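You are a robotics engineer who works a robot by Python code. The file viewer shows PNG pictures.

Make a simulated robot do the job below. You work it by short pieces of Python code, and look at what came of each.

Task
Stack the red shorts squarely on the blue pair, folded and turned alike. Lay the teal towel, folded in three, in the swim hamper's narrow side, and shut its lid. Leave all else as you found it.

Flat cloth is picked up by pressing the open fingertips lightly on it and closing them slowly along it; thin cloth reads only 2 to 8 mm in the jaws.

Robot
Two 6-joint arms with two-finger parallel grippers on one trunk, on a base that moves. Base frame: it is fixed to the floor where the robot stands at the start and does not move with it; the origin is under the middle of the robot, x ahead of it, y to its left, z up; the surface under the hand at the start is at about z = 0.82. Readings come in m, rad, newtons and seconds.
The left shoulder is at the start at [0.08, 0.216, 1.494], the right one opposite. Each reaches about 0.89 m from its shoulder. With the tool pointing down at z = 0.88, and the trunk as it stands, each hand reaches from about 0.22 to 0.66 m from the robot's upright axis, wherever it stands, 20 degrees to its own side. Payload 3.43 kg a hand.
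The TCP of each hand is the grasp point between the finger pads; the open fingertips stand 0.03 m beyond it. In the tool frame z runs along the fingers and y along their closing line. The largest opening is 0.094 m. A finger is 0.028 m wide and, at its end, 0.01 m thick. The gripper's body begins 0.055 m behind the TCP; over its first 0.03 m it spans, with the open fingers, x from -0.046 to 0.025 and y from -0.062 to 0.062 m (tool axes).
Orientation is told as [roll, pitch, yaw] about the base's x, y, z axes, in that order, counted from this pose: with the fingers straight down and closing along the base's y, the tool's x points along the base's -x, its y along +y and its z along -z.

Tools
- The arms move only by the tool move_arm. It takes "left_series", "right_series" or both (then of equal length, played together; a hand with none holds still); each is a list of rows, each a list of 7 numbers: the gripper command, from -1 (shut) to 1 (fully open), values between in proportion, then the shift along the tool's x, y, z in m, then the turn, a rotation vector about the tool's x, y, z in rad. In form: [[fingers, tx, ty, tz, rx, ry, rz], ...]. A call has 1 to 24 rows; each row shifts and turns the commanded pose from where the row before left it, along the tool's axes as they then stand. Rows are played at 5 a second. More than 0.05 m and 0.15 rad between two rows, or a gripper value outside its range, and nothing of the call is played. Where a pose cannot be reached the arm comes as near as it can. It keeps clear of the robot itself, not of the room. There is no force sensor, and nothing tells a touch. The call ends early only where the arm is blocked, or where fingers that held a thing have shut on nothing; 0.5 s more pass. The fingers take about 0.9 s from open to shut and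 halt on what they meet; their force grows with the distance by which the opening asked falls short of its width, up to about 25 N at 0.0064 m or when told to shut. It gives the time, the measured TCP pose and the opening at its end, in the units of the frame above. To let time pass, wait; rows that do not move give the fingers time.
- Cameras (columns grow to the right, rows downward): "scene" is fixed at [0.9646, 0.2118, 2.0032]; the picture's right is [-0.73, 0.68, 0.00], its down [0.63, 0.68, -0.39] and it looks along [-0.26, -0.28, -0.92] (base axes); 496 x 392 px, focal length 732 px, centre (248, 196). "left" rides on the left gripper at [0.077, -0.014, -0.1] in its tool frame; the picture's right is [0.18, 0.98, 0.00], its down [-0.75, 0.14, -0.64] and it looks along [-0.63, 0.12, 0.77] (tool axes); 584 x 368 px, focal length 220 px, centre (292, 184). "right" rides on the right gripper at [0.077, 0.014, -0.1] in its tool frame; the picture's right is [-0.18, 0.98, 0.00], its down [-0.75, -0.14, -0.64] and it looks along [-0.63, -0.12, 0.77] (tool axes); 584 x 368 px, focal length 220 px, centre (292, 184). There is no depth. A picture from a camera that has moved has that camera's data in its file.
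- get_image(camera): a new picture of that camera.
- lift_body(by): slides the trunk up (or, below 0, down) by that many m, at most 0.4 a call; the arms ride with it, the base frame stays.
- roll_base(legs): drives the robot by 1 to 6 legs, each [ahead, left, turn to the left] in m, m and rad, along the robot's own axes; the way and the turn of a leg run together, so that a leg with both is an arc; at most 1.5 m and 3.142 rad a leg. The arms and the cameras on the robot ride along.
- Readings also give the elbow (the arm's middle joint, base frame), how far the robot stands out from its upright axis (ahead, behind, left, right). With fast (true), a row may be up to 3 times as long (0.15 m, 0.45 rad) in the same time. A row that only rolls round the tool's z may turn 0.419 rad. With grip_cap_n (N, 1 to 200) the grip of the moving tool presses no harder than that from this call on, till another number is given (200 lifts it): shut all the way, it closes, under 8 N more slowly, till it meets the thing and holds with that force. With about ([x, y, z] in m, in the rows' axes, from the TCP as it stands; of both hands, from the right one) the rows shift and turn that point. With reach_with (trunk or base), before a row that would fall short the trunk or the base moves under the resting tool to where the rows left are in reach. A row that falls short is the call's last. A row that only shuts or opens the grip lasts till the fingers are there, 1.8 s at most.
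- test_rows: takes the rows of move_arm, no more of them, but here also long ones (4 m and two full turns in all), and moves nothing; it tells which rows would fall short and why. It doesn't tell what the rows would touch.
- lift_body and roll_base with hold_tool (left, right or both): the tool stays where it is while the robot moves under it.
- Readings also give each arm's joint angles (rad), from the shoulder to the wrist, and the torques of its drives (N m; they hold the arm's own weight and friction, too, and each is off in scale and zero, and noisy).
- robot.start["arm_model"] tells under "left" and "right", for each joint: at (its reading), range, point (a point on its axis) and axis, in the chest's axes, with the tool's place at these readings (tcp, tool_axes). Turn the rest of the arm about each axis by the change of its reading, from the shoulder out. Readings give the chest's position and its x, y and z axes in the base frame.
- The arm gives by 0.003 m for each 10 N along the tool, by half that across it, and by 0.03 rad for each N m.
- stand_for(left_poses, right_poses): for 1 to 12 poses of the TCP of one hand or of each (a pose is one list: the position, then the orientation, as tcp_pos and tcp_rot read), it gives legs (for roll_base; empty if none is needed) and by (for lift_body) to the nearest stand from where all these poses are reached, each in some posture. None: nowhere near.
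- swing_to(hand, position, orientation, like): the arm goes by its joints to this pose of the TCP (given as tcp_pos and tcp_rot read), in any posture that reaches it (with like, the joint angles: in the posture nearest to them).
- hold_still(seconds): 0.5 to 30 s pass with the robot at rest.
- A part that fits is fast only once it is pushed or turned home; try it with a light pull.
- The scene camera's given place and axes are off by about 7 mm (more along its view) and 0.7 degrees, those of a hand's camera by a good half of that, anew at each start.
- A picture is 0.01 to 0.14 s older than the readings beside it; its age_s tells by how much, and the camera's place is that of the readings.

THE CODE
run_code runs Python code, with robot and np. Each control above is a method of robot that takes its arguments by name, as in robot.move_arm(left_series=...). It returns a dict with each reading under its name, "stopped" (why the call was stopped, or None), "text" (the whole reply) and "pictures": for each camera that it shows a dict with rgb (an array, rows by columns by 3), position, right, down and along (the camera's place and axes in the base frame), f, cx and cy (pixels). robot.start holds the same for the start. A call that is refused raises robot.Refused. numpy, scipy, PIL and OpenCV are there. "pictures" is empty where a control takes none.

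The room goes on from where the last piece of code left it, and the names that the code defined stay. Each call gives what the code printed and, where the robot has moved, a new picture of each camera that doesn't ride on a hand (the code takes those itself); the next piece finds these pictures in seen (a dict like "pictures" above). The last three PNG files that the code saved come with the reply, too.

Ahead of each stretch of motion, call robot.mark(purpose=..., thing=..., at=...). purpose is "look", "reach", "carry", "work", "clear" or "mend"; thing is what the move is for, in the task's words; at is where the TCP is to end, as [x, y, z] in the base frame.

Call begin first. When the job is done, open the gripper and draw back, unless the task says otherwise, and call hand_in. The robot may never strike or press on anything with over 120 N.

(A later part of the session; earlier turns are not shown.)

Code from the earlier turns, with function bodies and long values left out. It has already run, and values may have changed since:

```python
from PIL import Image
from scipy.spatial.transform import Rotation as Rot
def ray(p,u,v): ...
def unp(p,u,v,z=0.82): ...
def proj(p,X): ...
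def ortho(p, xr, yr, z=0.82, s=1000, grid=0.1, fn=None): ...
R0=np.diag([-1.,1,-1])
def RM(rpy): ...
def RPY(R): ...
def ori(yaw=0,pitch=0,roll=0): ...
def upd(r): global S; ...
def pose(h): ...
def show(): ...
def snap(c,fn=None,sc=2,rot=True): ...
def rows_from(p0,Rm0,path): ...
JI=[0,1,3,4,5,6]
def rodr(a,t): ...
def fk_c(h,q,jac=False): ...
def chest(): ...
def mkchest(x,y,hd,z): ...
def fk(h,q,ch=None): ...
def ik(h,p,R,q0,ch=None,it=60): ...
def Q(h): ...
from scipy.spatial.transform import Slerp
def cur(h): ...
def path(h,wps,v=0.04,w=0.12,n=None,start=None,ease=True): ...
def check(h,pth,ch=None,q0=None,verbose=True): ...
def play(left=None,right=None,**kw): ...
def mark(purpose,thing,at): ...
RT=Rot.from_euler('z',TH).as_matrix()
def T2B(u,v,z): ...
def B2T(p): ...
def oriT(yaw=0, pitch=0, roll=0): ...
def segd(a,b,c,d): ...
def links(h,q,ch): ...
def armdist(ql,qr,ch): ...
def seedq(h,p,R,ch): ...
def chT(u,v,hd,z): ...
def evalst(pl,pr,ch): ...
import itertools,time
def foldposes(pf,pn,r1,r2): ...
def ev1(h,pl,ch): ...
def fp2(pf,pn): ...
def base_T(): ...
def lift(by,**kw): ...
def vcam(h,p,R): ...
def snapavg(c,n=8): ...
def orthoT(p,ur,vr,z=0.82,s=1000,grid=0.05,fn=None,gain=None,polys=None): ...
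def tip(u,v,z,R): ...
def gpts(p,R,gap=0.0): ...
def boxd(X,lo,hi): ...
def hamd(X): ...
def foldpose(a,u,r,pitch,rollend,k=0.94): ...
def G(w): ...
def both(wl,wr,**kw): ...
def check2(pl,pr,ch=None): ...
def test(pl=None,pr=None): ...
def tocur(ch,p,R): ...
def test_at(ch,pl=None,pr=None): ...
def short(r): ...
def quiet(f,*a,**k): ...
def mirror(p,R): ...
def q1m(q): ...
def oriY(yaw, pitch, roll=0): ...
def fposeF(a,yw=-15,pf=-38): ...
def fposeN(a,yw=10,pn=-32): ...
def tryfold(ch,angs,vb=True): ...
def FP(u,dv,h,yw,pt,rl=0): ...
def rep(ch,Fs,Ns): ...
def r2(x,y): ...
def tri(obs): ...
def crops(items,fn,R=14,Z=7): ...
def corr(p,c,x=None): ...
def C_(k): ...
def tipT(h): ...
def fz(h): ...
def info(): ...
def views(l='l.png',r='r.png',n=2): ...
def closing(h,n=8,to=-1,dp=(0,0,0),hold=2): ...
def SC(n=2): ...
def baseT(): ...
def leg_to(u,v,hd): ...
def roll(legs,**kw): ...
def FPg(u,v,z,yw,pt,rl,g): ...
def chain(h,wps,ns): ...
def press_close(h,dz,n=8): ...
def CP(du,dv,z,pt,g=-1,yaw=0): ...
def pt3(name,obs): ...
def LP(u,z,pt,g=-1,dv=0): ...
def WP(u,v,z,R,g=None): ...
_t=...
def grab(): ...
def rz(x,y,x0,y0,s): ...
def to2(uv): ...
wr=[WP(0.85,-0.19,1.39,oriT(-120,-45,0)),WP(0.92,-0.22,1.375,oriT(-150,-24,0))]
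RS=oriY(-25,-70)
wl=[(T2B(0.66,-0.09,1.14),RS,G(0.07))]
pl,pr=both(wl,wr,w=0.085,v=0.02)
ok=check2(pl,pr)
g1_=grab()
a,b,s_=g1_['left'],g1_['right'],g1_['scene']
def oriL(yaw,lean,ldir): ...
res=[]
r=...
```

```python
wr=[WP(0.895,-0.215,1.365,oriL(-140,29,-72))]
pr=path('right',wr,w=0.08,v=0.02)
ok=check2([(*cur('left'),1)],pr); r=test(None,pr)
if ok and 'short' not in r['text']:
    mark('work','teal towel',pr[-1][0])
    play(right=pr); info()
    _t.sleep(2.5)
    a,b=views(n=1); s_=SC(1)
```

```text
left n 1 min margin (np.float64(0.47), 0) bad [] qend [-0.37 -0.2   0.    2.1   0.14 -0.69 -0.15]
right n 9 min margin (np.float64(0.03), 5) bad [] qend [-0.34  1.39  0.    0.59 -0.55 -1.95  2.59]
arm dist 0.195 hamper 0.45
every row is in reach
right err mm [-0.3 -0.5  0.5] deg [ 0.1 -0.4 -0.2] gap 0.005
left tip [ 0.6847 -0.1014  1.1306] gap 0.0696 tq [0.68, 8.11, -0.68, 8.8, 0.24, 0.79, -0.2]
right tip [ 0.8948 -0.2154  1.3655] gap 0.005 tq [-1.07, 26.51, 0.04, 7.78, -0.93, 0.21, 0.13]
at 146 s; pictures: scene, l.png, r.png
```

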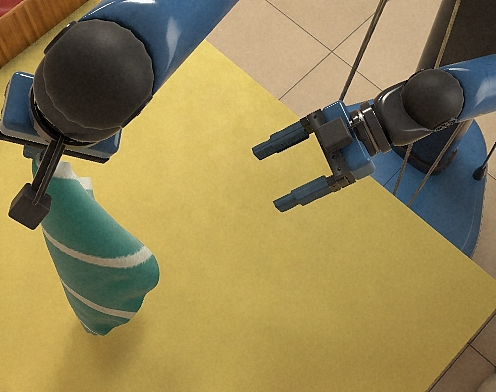

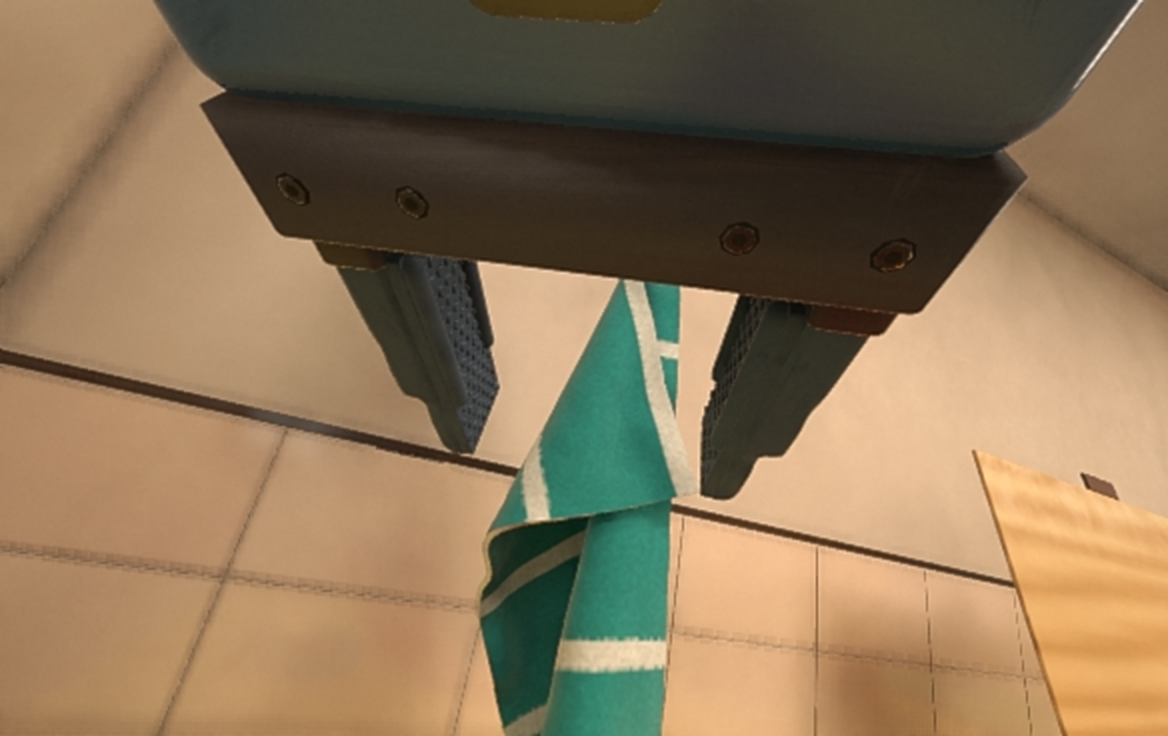

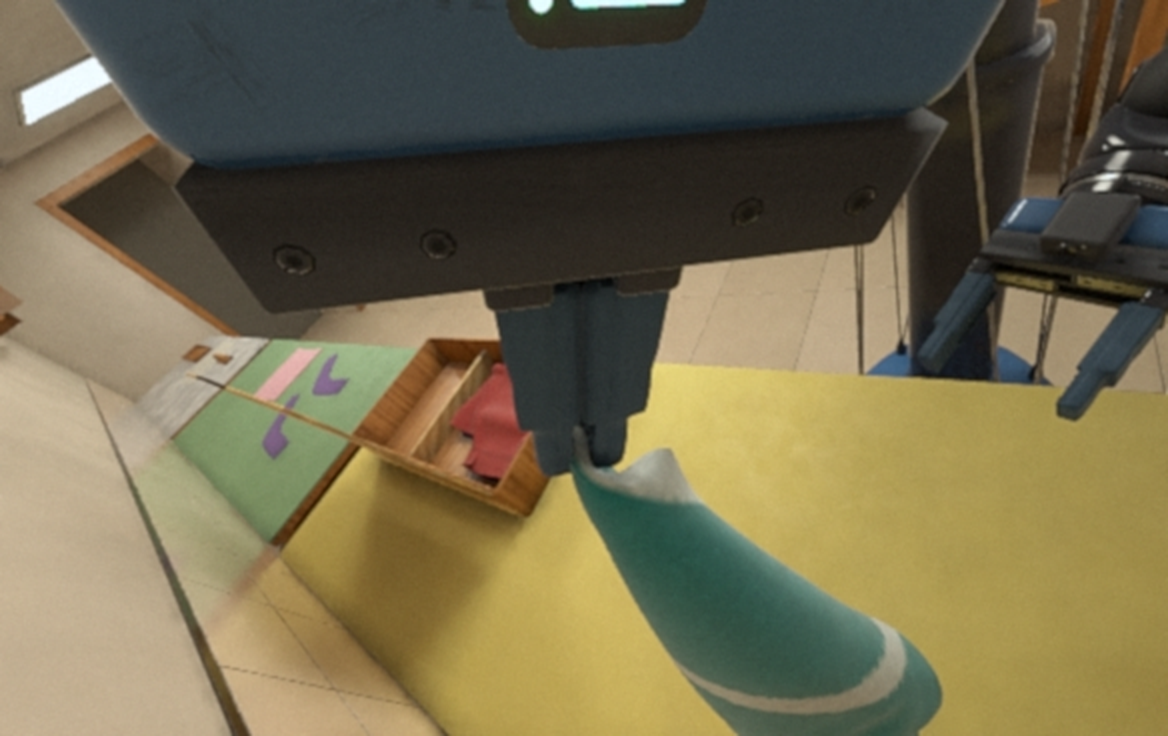

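```python
g1_=grab(); a,b,s_=g1_['left'],g1_['right'],g1_['scene']
Image.fromarray(a['rgb'][::-1,::-1][130:368,220:380]).resize((160*5,238*5),Image.BICUBIC).save('c.png')
Image.fromarray(s_['rgb'][130:350,10:180]).resize((170*5,220*5),Image.BICUBIC).save('c3.png')
```

```text
at 149 s; pictures: c.png, c3.png
```

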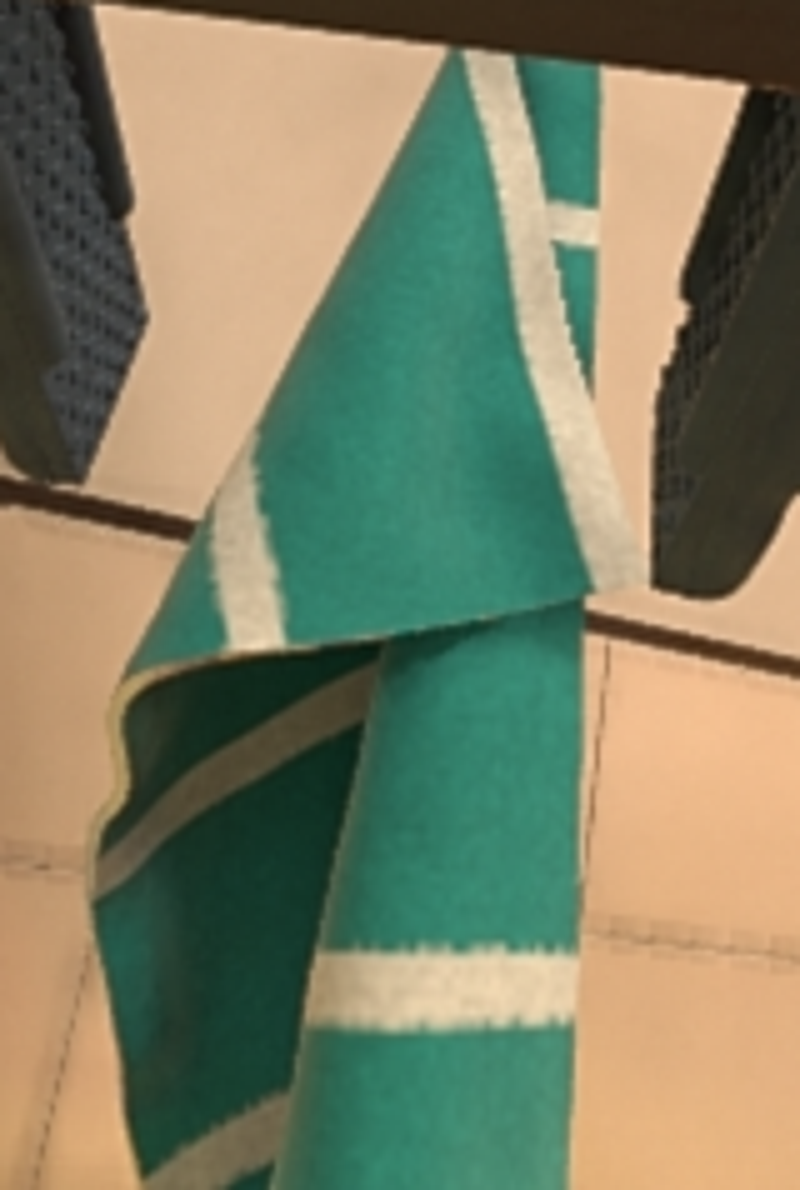

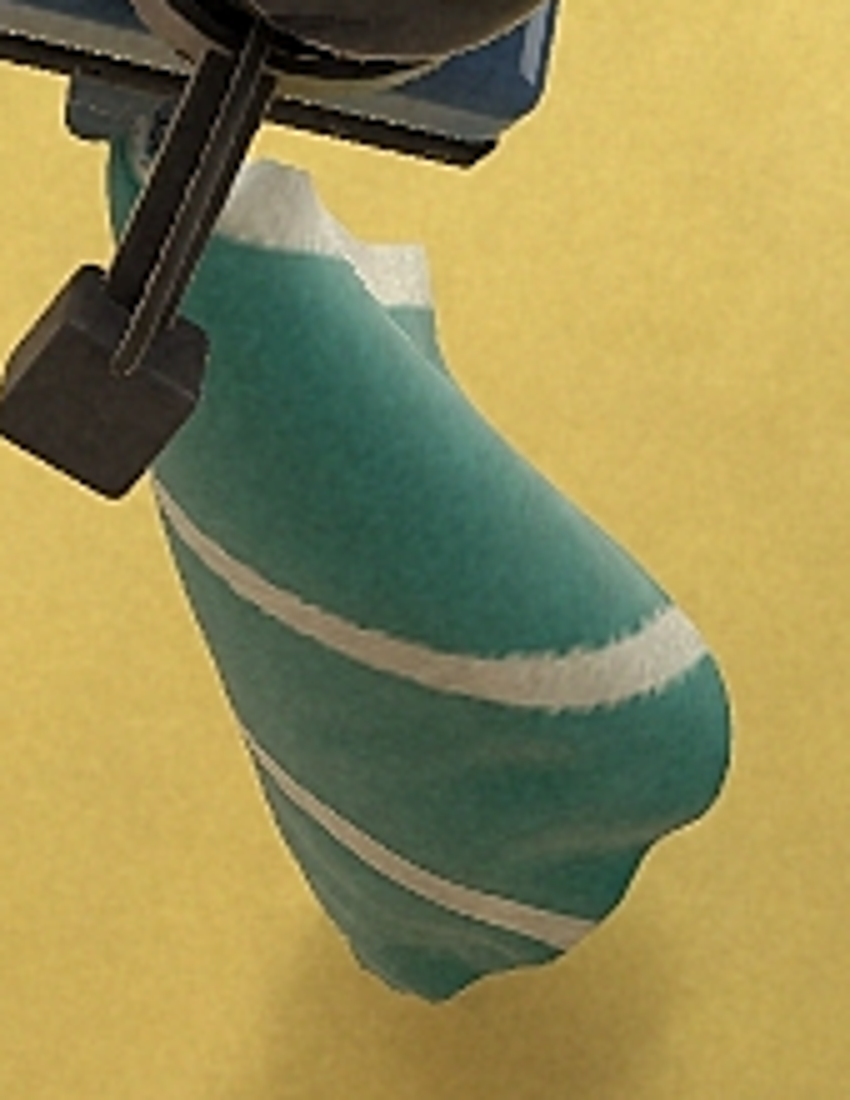

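```python
sz=lambda x,y:(10+x/5,130+y/5)
C2=pt3('C2',[(a,rz(645,586,220,130,5)),(s_,sz(423,245))])
Cb=pt3('band in',[(a,rz(590,594,220,130,5)),(s_,sz(431,306))])
Cs=pt3('stripe1',[(a,rz(257,650,220,130,5)),(s_,sz(688,632))])
pt3('edge mid',[(a,rz(530,606,220,130,5)),(s_,sz(447,370))])
# white edge ray points
for q in [(610,490),(575,350),(545,200)]:
    d=B2T(ray(a,*rz(*q,220,130,5)));o=B2T(a['position']); print(q,[np.round(o+d*(u-o[0])/d[0],3).tolist() for u in (0.84,0.86,0.88)])
print('lobe2 right silhouette',[np.round((lambda d,o,u:o+d*(u-o[0])/d[0])(B2T(ray(a,*rz(583,620,220,130,5))),B2T(a['position']),u),3).tolist() for u in (0.87,0.89,0.91)])
for yw in(-10,5,20):
  for pt_ in (-70,-85):
    R=oriY(yw,pt_); p=tip(0.855,-0.235,1.13,R); q,e,m=ik('left',p,R,Q('left')); print(yw,pt_,np.round(q[JI],2),round(e,3),round(m,2),round(armdist(q,Q('right'),chest()),3))
```

```text
C2 [ 0.8425 -0.2582  1.1393] res [1.8 2.2]
band in [ 0.8517 -0.2455  1.1343] res [2.  2.4]
stripe1 [ 0.8589 -0.1452  1.0987] res [1.2 1.3]
edge mid [ 0.86   -0.231   1.1278] res [2.5 3.1]
(610, 490) [[0.84, -0.237, 1.163], [0.86, -0.25, 1.167], [0.88, -0.263, 1.172]]
(575, 350) [[0.84, -0.219, 1.203], [0.86, -0.231, 1.21], [0.88, -0.243, 1.217]]
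(545, 200) [[0.84, -0.202, 1.249], [0.86, -0.212, 1.259], [0.88, -0.223, 1.269]]
lobe2 right silhouette [[0.87, -0.252, 1.126], [0.89, -0.265, 1.128], [0.91, -0.278, 1.13]]
-10 -70 [-0.62  0.42  1.34 -0.66 -0.68  0.7 ] 0.0 1.23 0.152
-10 -85 [-0.63  0.38  1.2  -1.33 -0.44  1.35] 0.0 1.17 0.189
5 -70 [-0.71  0.52  1.17 -1.   -0.9   1.1 ] 0.0 1.11 0.153
5 -85 [-0.73  0.51  1.01 -1.5  -0.79  1.56] 0.0 0.97 0.192
20 -70 [-0.78  0.7   0.86 -1.19 -1.12  1.41] 0.0 0.82 0.137
20 -85 [-0.8   0.75  0.57 -1.6  -1.11  1.81] 0.0 0.53 0.146
at 149 s; pictures: none, as the robot has not moved
```

```python
RA=oriY(20,-72); tg=np.array([0.858,-0.234,1.147]); zt=B2T(RA[:,2])
pre=tg-0.06*zt
pl=path('left',[WP(*pre,RA,G(0.07))],v=0.035)
ok=check2(pl,[(*cur('right'),-1)]); r=test(pl,None)
if ok and 'short' not in r['text']:
    mark('reach','teal towel',tip(*tg,RA))
    play(left=pl); info()
    g2_=grab(); a2,b2,s2=g2_['left'],g2_['right'],g2_['scene']
    Image.fromarray(a2['rgb'][::-1,::-1]).resize((1168,736),Image.LANCZOS).save('l.png')
    Image.fromarray(s2['rgb'][60:350,0:240]).resize((240*4,290*4),Image.BICUBIC).save('c3.png')
```

```text
left n 8 min margin (np.float64(0.49), 0) bad [] qend [-0.87  0.6   0.    1.12 -1.19 -1.26  1.3 ]
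right n 1 min margin (np.float64(0.05), 0) bad [] qend [-0.34  1.39  0.    0.59 -0.55 -1.95  2.59]
arm dist 0.13 hamper 0.38
every row is in reach
left err mm [-1.   0.6  1.6] deg [-0.1 -0.1 -0.2] gap 0.0696
left tip [ 0.8035 -0.253   1.1672] gap 0.0696 tq [0.12, 21.2, -0.51, 7.85, -1.08, 0.02, -0.15]
right tip [ 0.8947 -0.215   1.3657] gap 0.005 tq [-1.2, 26.27, 0.23, 7.67, -0.96, 0.19, 0.13]
at 154 s; pictures: scene, l.png, c3.png
```

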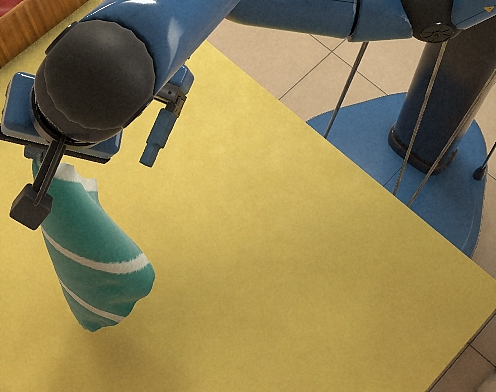

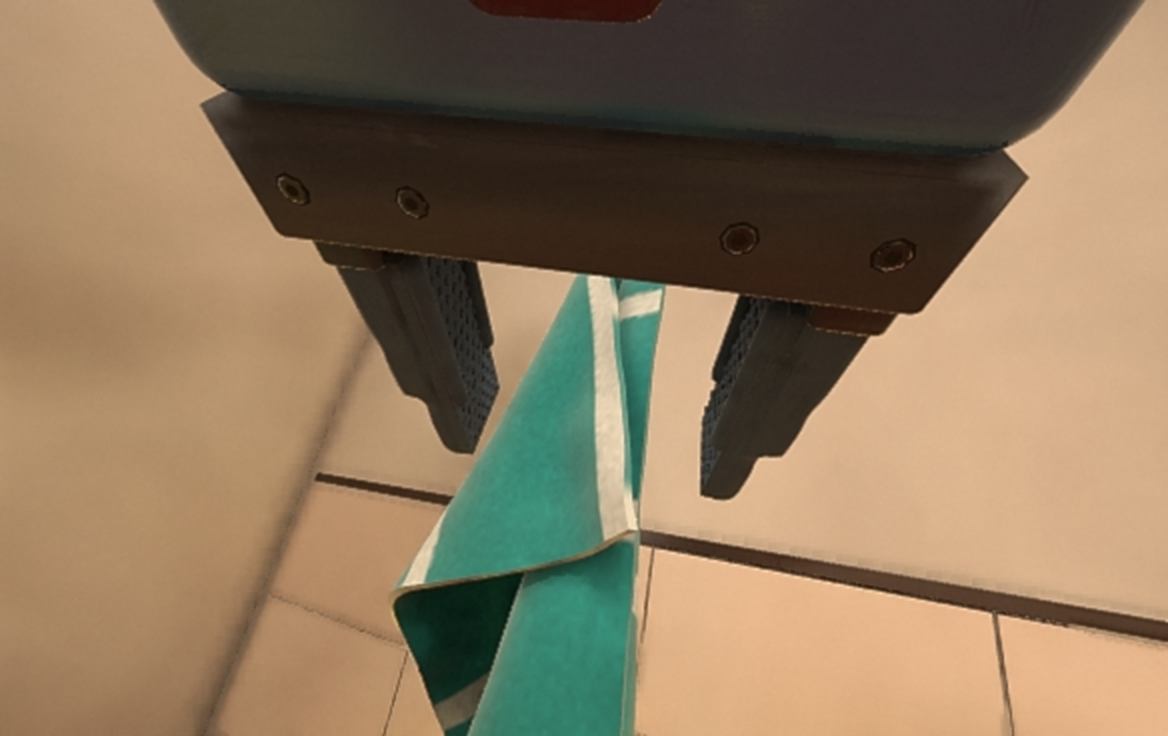

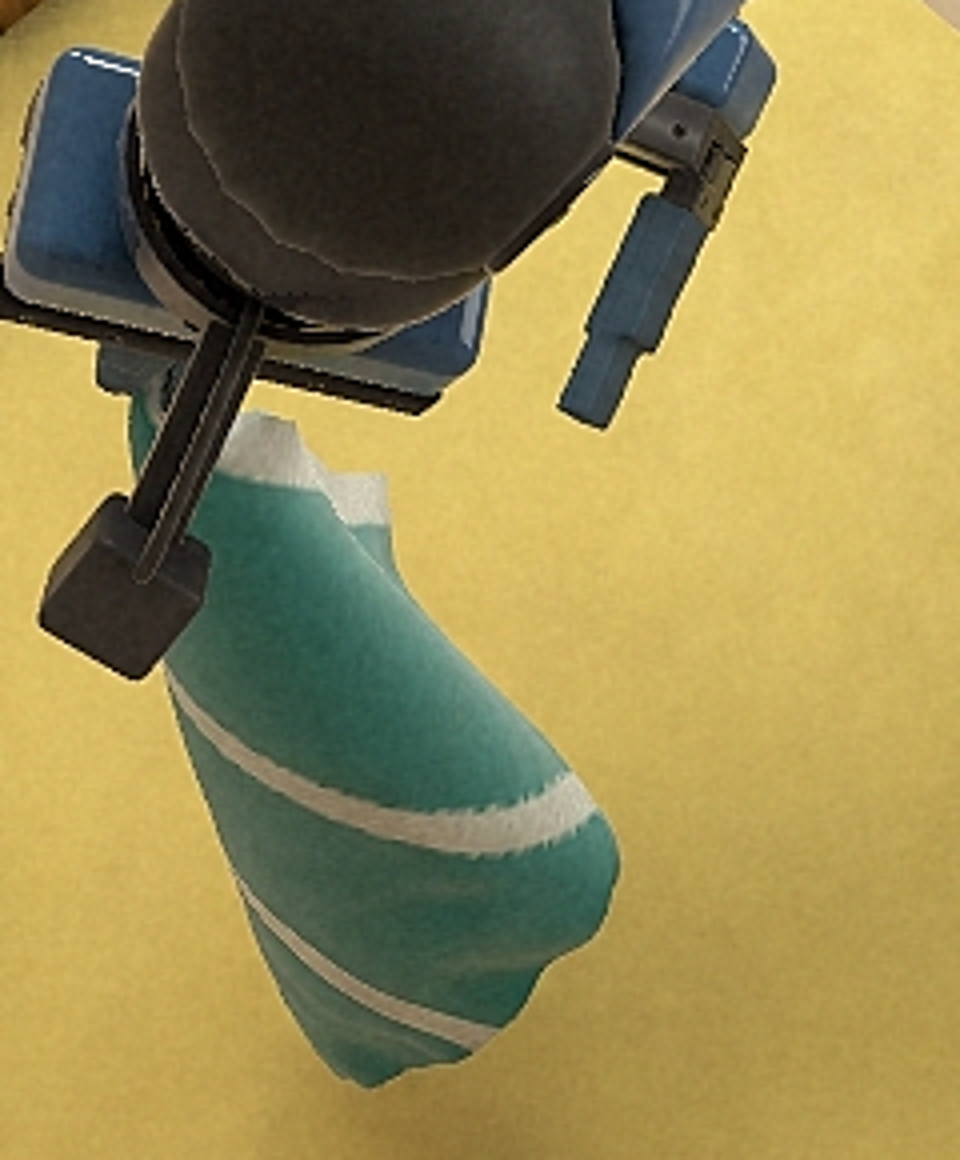

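```python
C2=pt3('C2',[(a2,r2(638,529)),(s2,(386/4,60+475/4))])
Cb=pt3('band',[(a2,r2(604,540)),(s2,(389/4,60+524/4))])
p,R=pose('left')
for X in (C2,Cb): print('in tool',np.round(R.T@(T2B(*X)-p),3))
# the sway
for i in range(4):
    s3=SC(1); im=s3['rgb'][160:215,70:120].astype(int); m=(im[...,2]>150)&(im[...,0]>150); ys,xs=np.nonzero(m[15:]); print(xs.max()+70, end=' '); _t.sleep(0.35)
g2_=grab(); a2,b2,s2=g2_['left'],g2_['right'],g2_['scene']
Image.fromarray(a2['rgb'][::-1,::-1]).resize((1168,736),Image.LANCZOS).save('l.png')
Image.fromarray(s2['rgb'][60:350,0:240]).resize((240*4,290*4),Image.BICUBIC).save('c3.png')
```

```text
C2 [ 0.839  -0.2604  1.1395] res [1.6 0.9]
band [ 0.8485 -0.2465  1.1345] res [1.3 0.8]
in tool [ 0.017 -0.019  0.068]
in tool [ 0.017 -0.009  0.082]
93 93 93 93
at 156 s; pictures: l.png, c3.png
```

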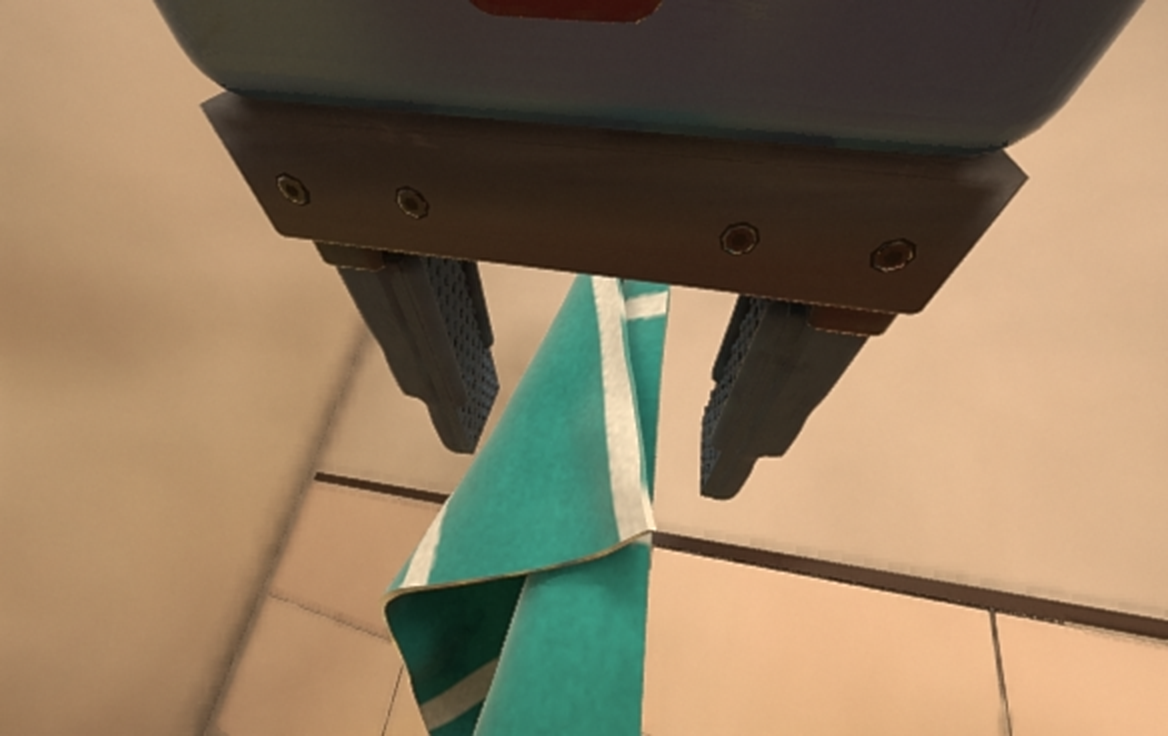

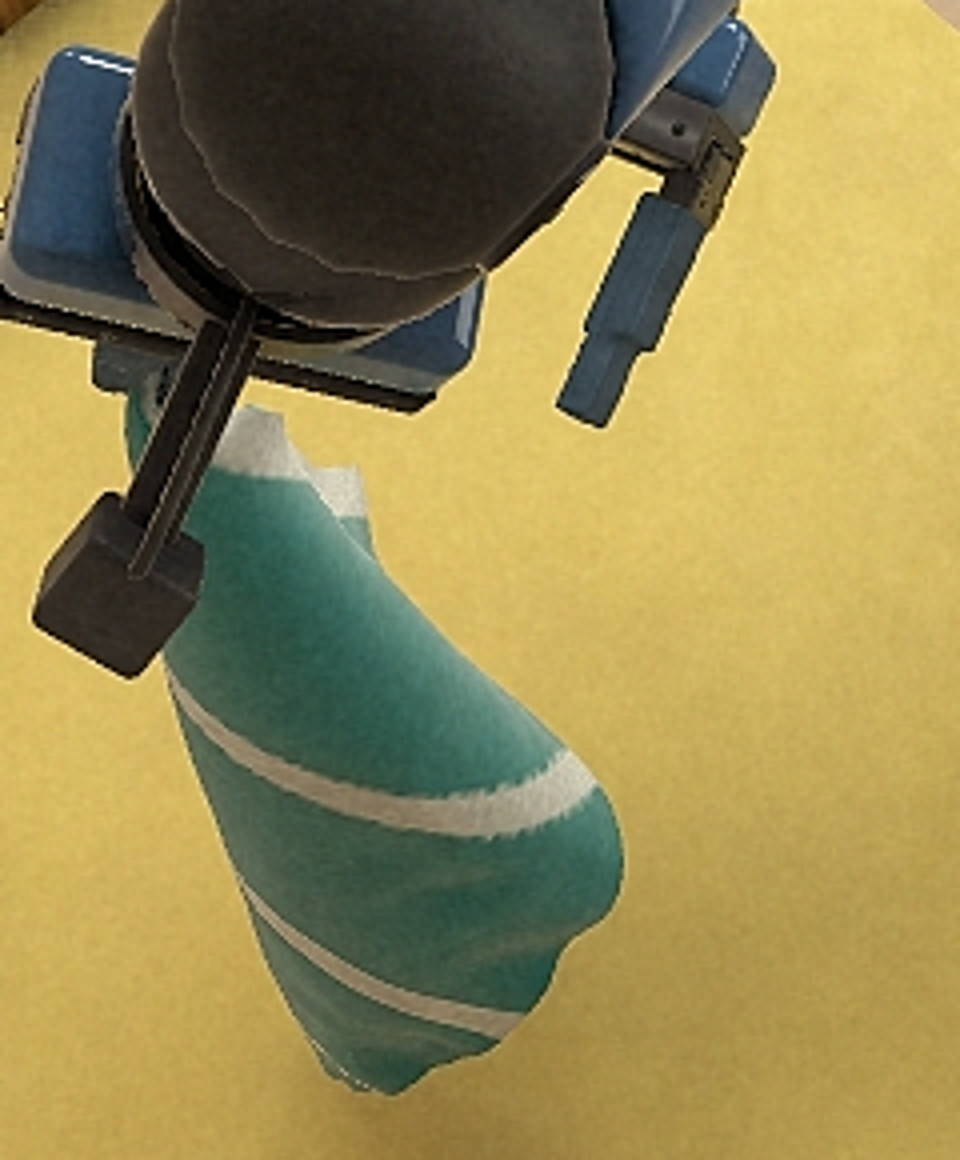

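```python
C2=pt3('C2',[(a2,r2(654,531)),(s2,(357/4,60+467/4))])
p,R=pose('left'); ct=R.T@(T2B(*C2)-p); print(np.round(ct,3))
tgt=p+R@np.array([ct[0]-0.018,ct[1]+0.016,ct[2]-0.008])
pl=path('left',[(tgt,R,None)],v=0.022)
mark('reach','teal towel',tgt)
play(left=pl); info()
g2_=grab(); a2,b2,s2=g2_['left'],g2_['right'],g2_['scene']
Image.fromarray(a2['rgb'][::-1,::-1]).resize((1168,736),Image.LANCZOS).save('l.png')
Image.fromarray(s2['rgb'][60:350,0:240]).resize((240*4,290*4),Image.BICUBIC).save('c3.png')
```

```text
C2 [ 0.8436 -0.2674  1.14  ] res [0.5 0.3]
[ 0.016 -0.027  0.07 ]
left err mm [-1.1 -0.3  0.8] deg [ 0.1  0.  -0.1] gap 0.0696
left tip [ 0.8619 -0.2437  1.1512] gap 0.0696 tq [0.76, 22.68, -0.5, 7.8, -0.88, 0.0, -0.24]
right tip [ 0.895  -0.2157  1.3655] gap 0.005 tq [-0.81, 26.53, 0.2, 7.62, -0.84, 0.12, 0.11]
at 157 s; pictures: scene, l.png, c3.png
```

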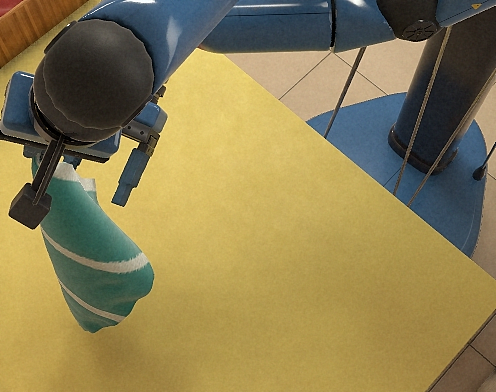

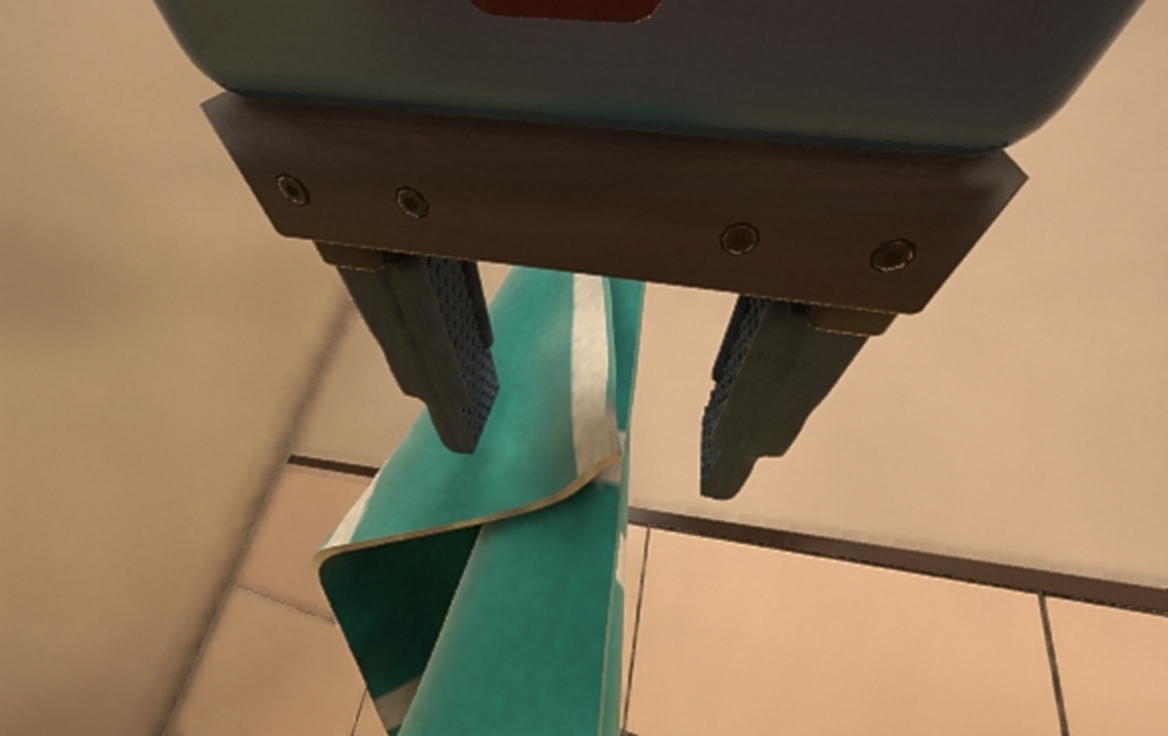

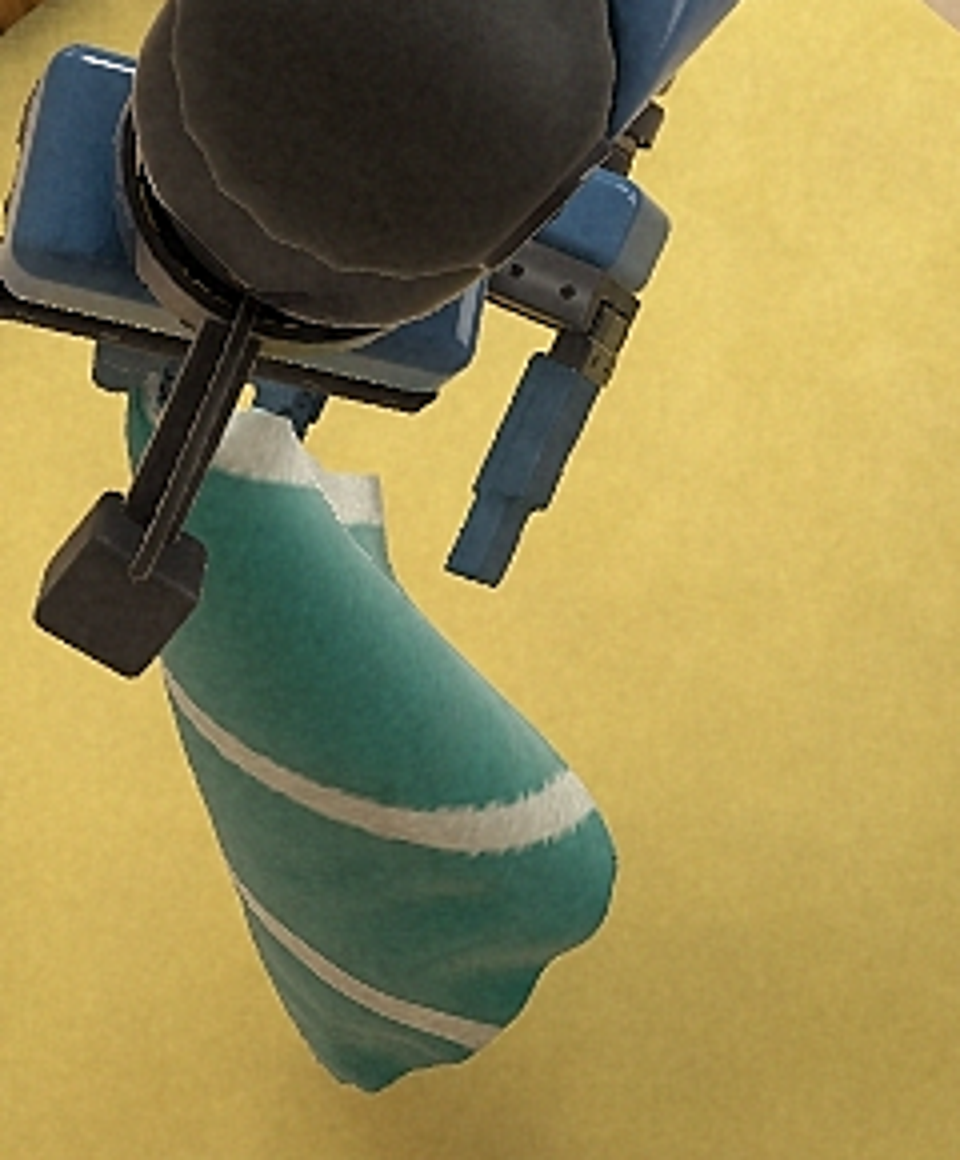

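```python
mark('reach','teal towel',cur('left')[0])
p,R=cur('left')
play(left=[(p,R,G(0.045)),(p,R,G(0.02)),(p,R,-1),(p,R,-1)]); info()
g2_=grab(); a2,b2,s2=g2_['left'],g2_['right'],g2_['scene']
Image.fromarray(a2['rgb'][::-1,::-1]).resize((1168,736),Image.LANCZOS).save('l.png')
Image.fromarray(s2['rgb'][60:350,0:240]).resize((240*4,290*4),Image.BICUBIC).save('c3.png')
```

```text
left err mm [-1.1 -0.4  0.6] deg [ 0.1  0.1 -0.1] gap 0.0033
left tip [ 0.8619 -0.2438  1.1509] gap 0.0033 tq [0.43, 22.16, -0.51, 8.11, -0.99, -0.11, -0.25]
right tip [ 0.8951 -0.2157  1.3655] gap 0.005 tq [-1.19, 26.08, -0.03, 7.54, -0.83, 0.14, 0.16]
at 159 s; pictures: scene, l.png, c3.png
```

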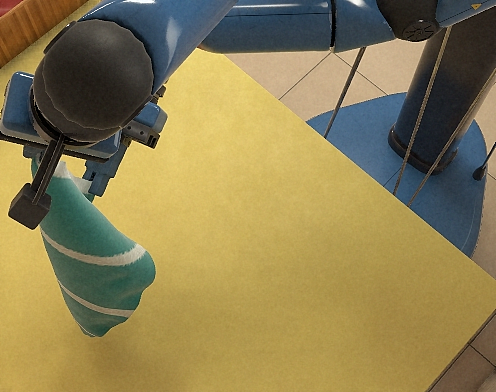

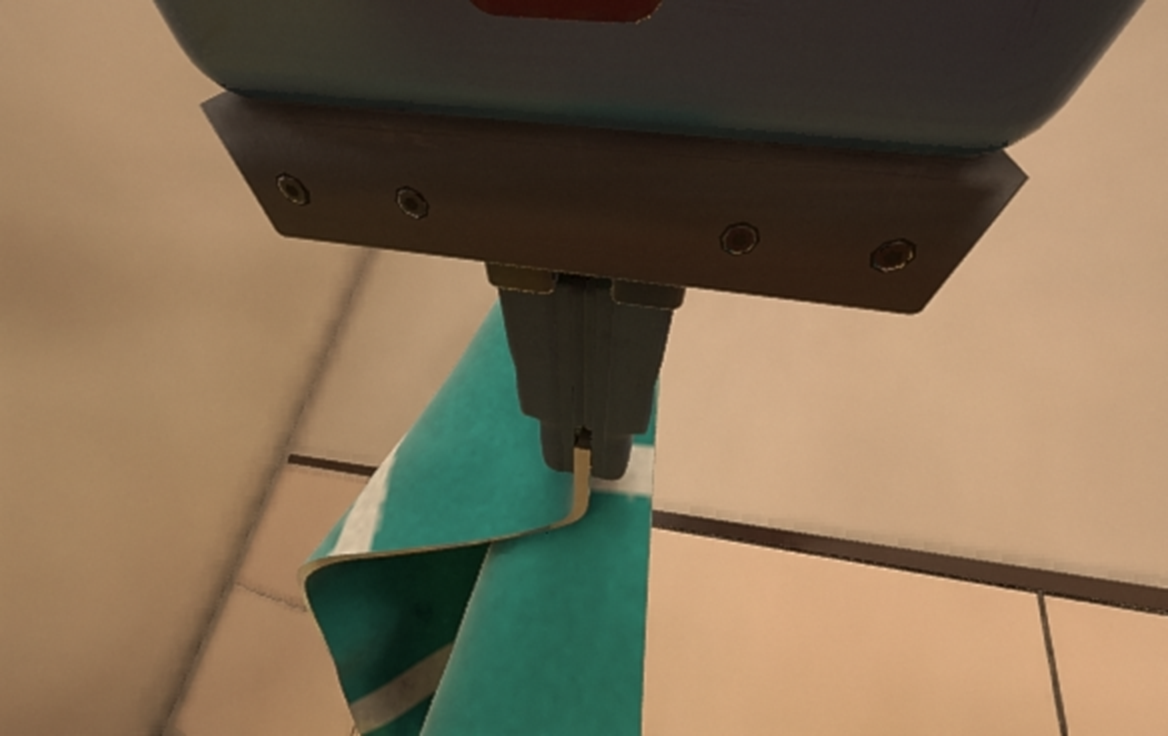

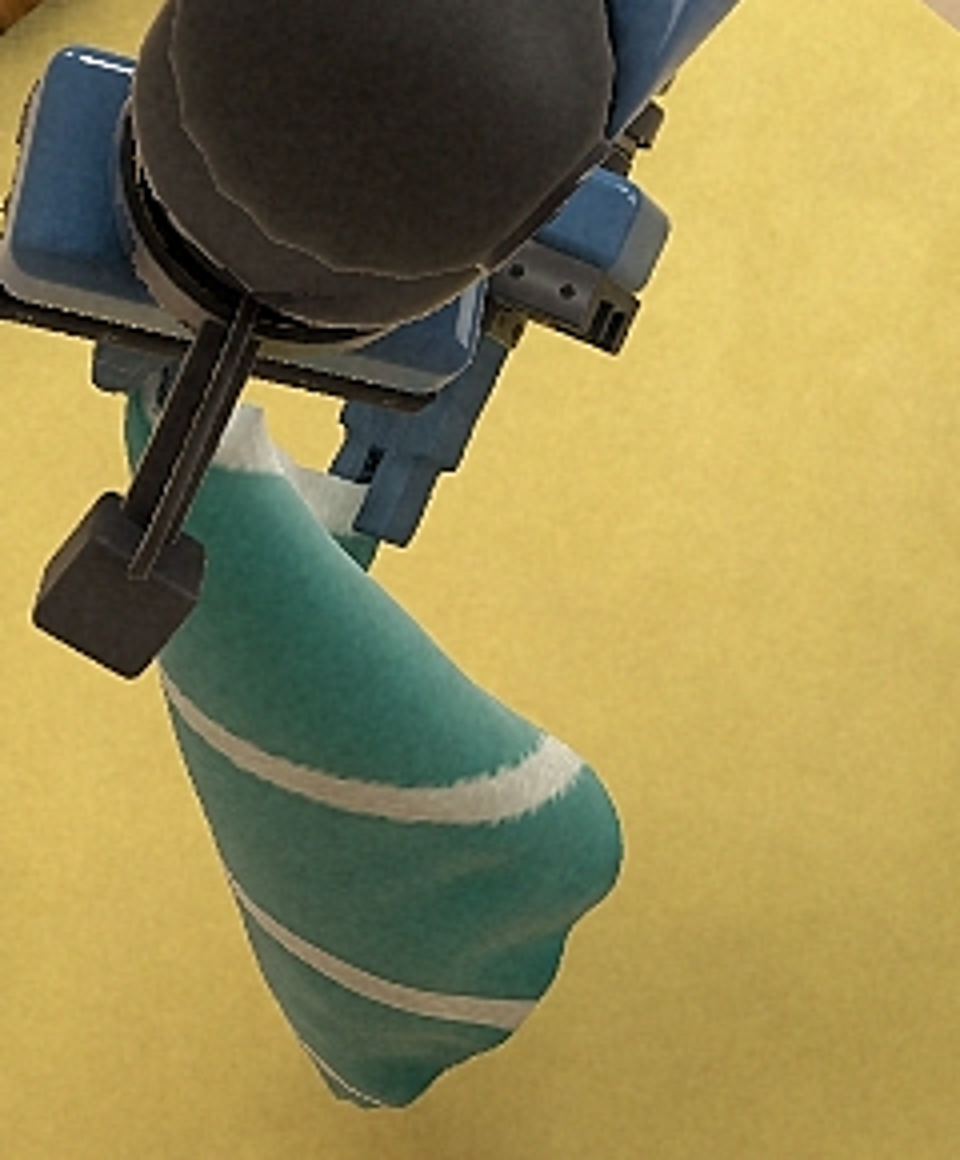

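```python
RH=oriT(-90,-42,0)
def slerpR(A,B,t): return Slerp([0,1],Rot.from_matrix([A,B]))(t).as_matrix()
RL0=cur('left')[1];RR0=cur('right')[1]
wl=[WP(0.815,-0.205,1.18,slerpR(RL0,RH,0.25)),WP(0.79,-0.125,1.25,slerpR(RL0,RH,0.6)),WP(0.83,-0.075,1.335,RH)]
wr=[WP(0.885,-0.24,1.36,slerpR(RR0,RH,0.25)),WP(0.86,-0.285,1.35,slerpR(RR0,RH,0.6)),WP(0.83,-0.30,1.335,RH)]
pl=chain('left',wl,(5,6,7));pr=chain('right',wr,(5,6,7))
tp_=lambda a:a[0]+0.03*a[1][:,2]
print([round(float(np.linalg.norm(tp_(x)-tp_(y))),3) for x,y in zip(pl,pr)])
def grip_dist(pl,pr):
    from scipy.spatial import cKDTree
    return [round(float(cKDTree(gpts(x[0],x[1])).query(gpts(y[0],y[1]))[0].min()),3) for x,y in zip(pl,pr)]
print(grip_dist(pl,pr))
rr=np.array(rows_from(*cur('left'),pl)); print(np.linalg.norm(rr[:,4:],axis=1).max())
ok=check2(pl,pr); r=test(pl,pr)
```

```text
[0.212, 0.206, 0.201, 0.198, 0.196, 0.189, 0.185, 0.184, 0.187, 0.192, 0.201, 0.199, 0.198, 0.2, 0.204, 0.209, 0.216, 0.225]
[0.161, 0.156, 0.151, 0.14, 0.131, 0.116, 0.103, 0.092, 0.083, 0.075, 0.077, 0.054, 0.038, 0.036, 0.036, 0.041, 0.054, 0.07]
0.10732182370463167
left n 18 min margin (np.float64(0.15), 17) bad [] qend [-0.37  0.74  0.    1.82 -0.23 -1.86 -1.38]
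right n 18 min margin (np.float64(0.0), 1) bad [(2, np.float64(0.003)), (3, np.float64(0.005)), (4, np.float64(0.005)), (5, np.float64(0.006)), (6, np.float64(0.005)), (7, np.float64(0.003))] qend [-0.08  0.68  0.    1.97 -0.08 -1.92  1.62]
arm dist -0.041 hamper 0.384
left hand would fall short: row 7, 8 (row 7: the arm would meet the other arm; short by 0.019 m and 0.105 rad; another posture of the arm reaches the last pose; with reach_with the robot looks for a place from which the rows are in reach)
right hand would fall short: row 7 (row 7: the arm would meet the other arm; short by 0.011 m and 0.052 rad; another posture of the arm reaches the last pose; with reach_with the robot looks for a place from which the rows are in reach)
at 162 s; pictures: scene
```

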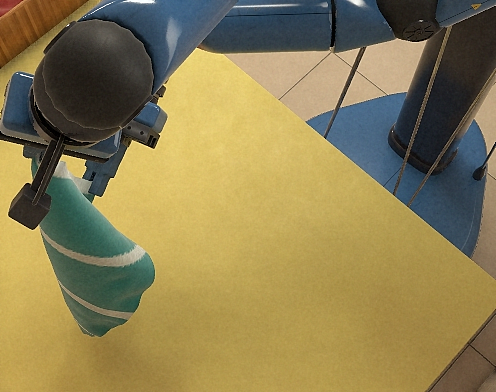

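```python
RH=oriT(-90,-44,0)
Rl1=oriY(-22,-70); Rl2=slerpR(oriY(-40,-65),RH,0.45)
wl=[WP(0.81,-0.17,1.175,Rl1),WP(0.80,-0.10,1.245,Rl2),WP(0.84,-0.075,1.33,RH)]
wr=[WP(0.905,-0.245,1.35,oriL(-122,33,-28)),WP(0.875,-0.28,1.34,oriT(-102,-40,0)),WP(0.84,-0.30,1.33,RH)]
pl=chain('left',wl,(6,6,6));pr=chain('right',wr,(6,6,6))
print([round(float(np.linalg.norm(tp_(x)-tp_(y))),3) for x,y in zip(pl,pr)])
print(grip_dist(pl,pr))
ok=check2(pl,pr); r=test(pl,pr)
if ok and 'short' not in r['text']:
    mark('work','teal towel',pl[-1][0])
    play(pl,pr); info()
    _t.sleep(1.5)
    a,b=views(n=1); s_=SC(1)
```

```text
[0.212, 0.208, 0.205, 0.206, 0.208, 0.213, 0.207, 0.204, 0.204, 0.206, 0.21, 0.217, 0.213, 0.211, 0.212, 0.214, 0.218, 0.225]
[0.162, 0.161, 0.161, 0.155, 0.153, 0.157, 0.15, 0.139, 0.131, 0.12, 0.111, 0.108, 0.092, 0.08, 0.071, 0.068, 0.066, 0.07]
left n 18 min margin (np.float64(0.22), 17) bad [] qend [-0.36  0.73  0.    1.81 -0.24 -1.79 -1.38]
right n 18 min margin (np.float64(0.03), 0) bad [] qend [-0.08  0.67  0.    1.95 -0.08 -1.85  1.63]
arm dist 0.043 hamper 0.383
every row is in reach
left err mm [-0.3 -0.8  0.4] deg [-0.2  0.2 -0. ] gap 0.003
right err mm [-0.2 -0.5  0.6] deg [ 0.3 -0.2 -0.2] gap 0.005
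left tip [ 0.8396 -0.0759  1.3303] gap 0.003 tq [0.7, 20.46, -0.48, 5.98, -0.1, 0.56, -0.28]
right tip [ 0.8398 -0.3004  1.3307] gap 0.005 tq [-0.66, 18.68, 0.15, 6.13, 0.11, 1.05, 0.1]
at 172 s; pictures: scene, l.png, r.png
```

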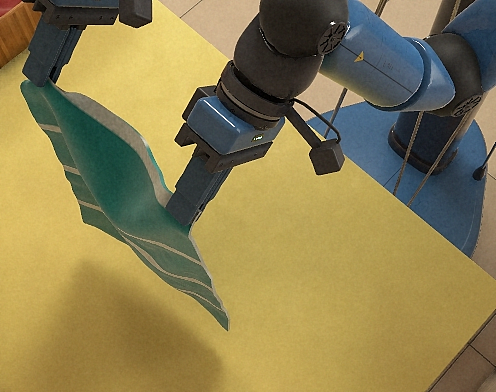

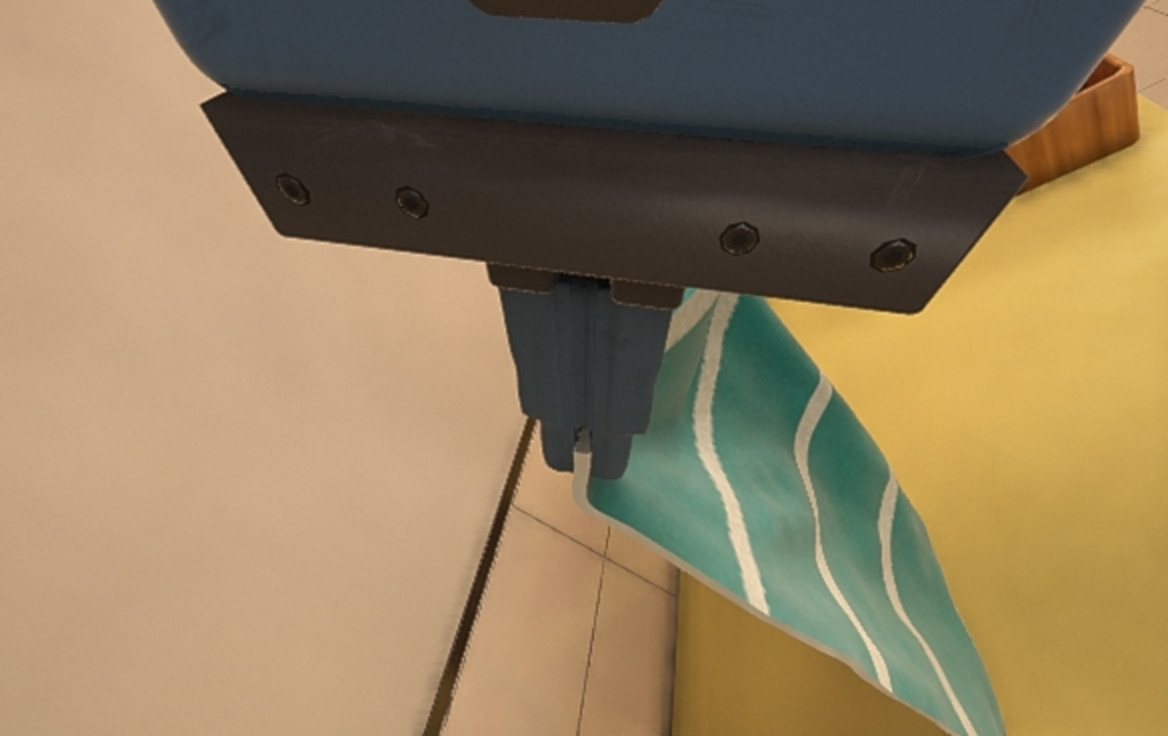

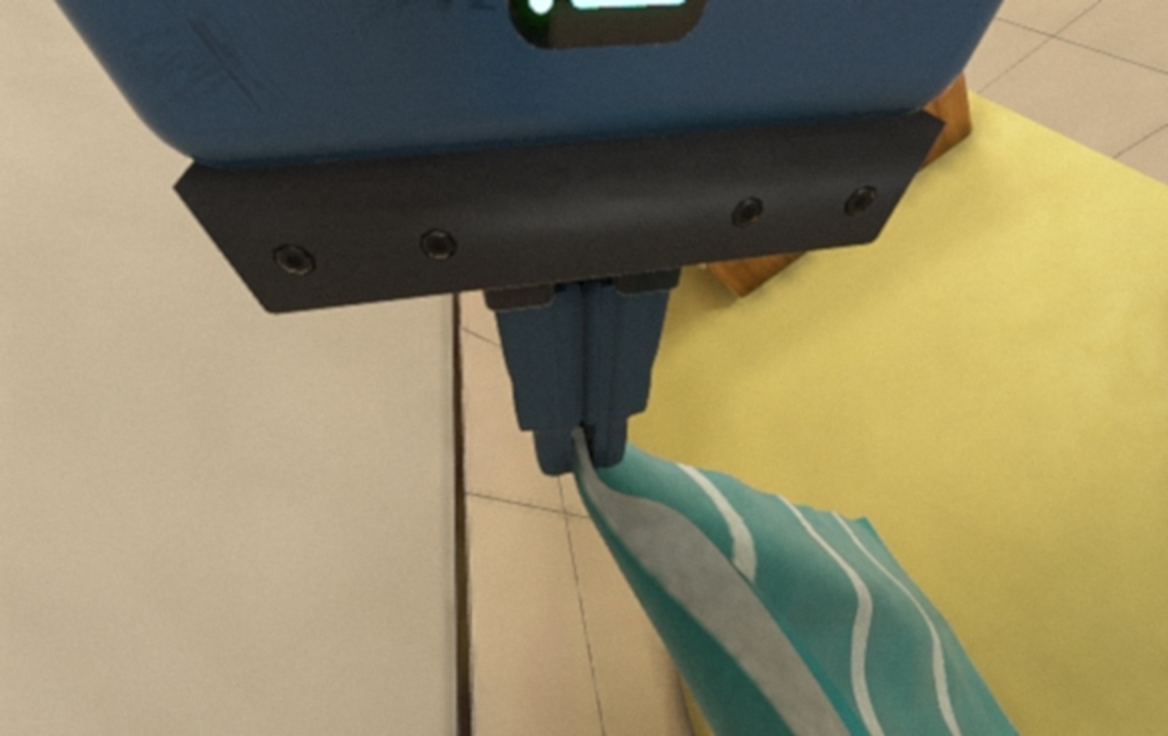

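```python
g2_=grab(); a,b,s_=g2_['left'],g2_['right'],g2_['scene']
Image.fromarray(s_['rgb'][60:350,0:260]).resize((260*4,290*4),Image.BICUBIC).save('c3.png')
Image.fromarray(a['rgb'][::-1,::-1][130:368,270:520]).resize((250*4,238*4),Image.BICUBIC).save('c.png')
Image.fromarray(b['rgb'][::-1,::-1][190:368,270:520]).resize((250*4,178*4),Image.BICUBIC).save('c2.png')
```

```text
at 173 s; pictures: c3.png, c.png, c2.png
```

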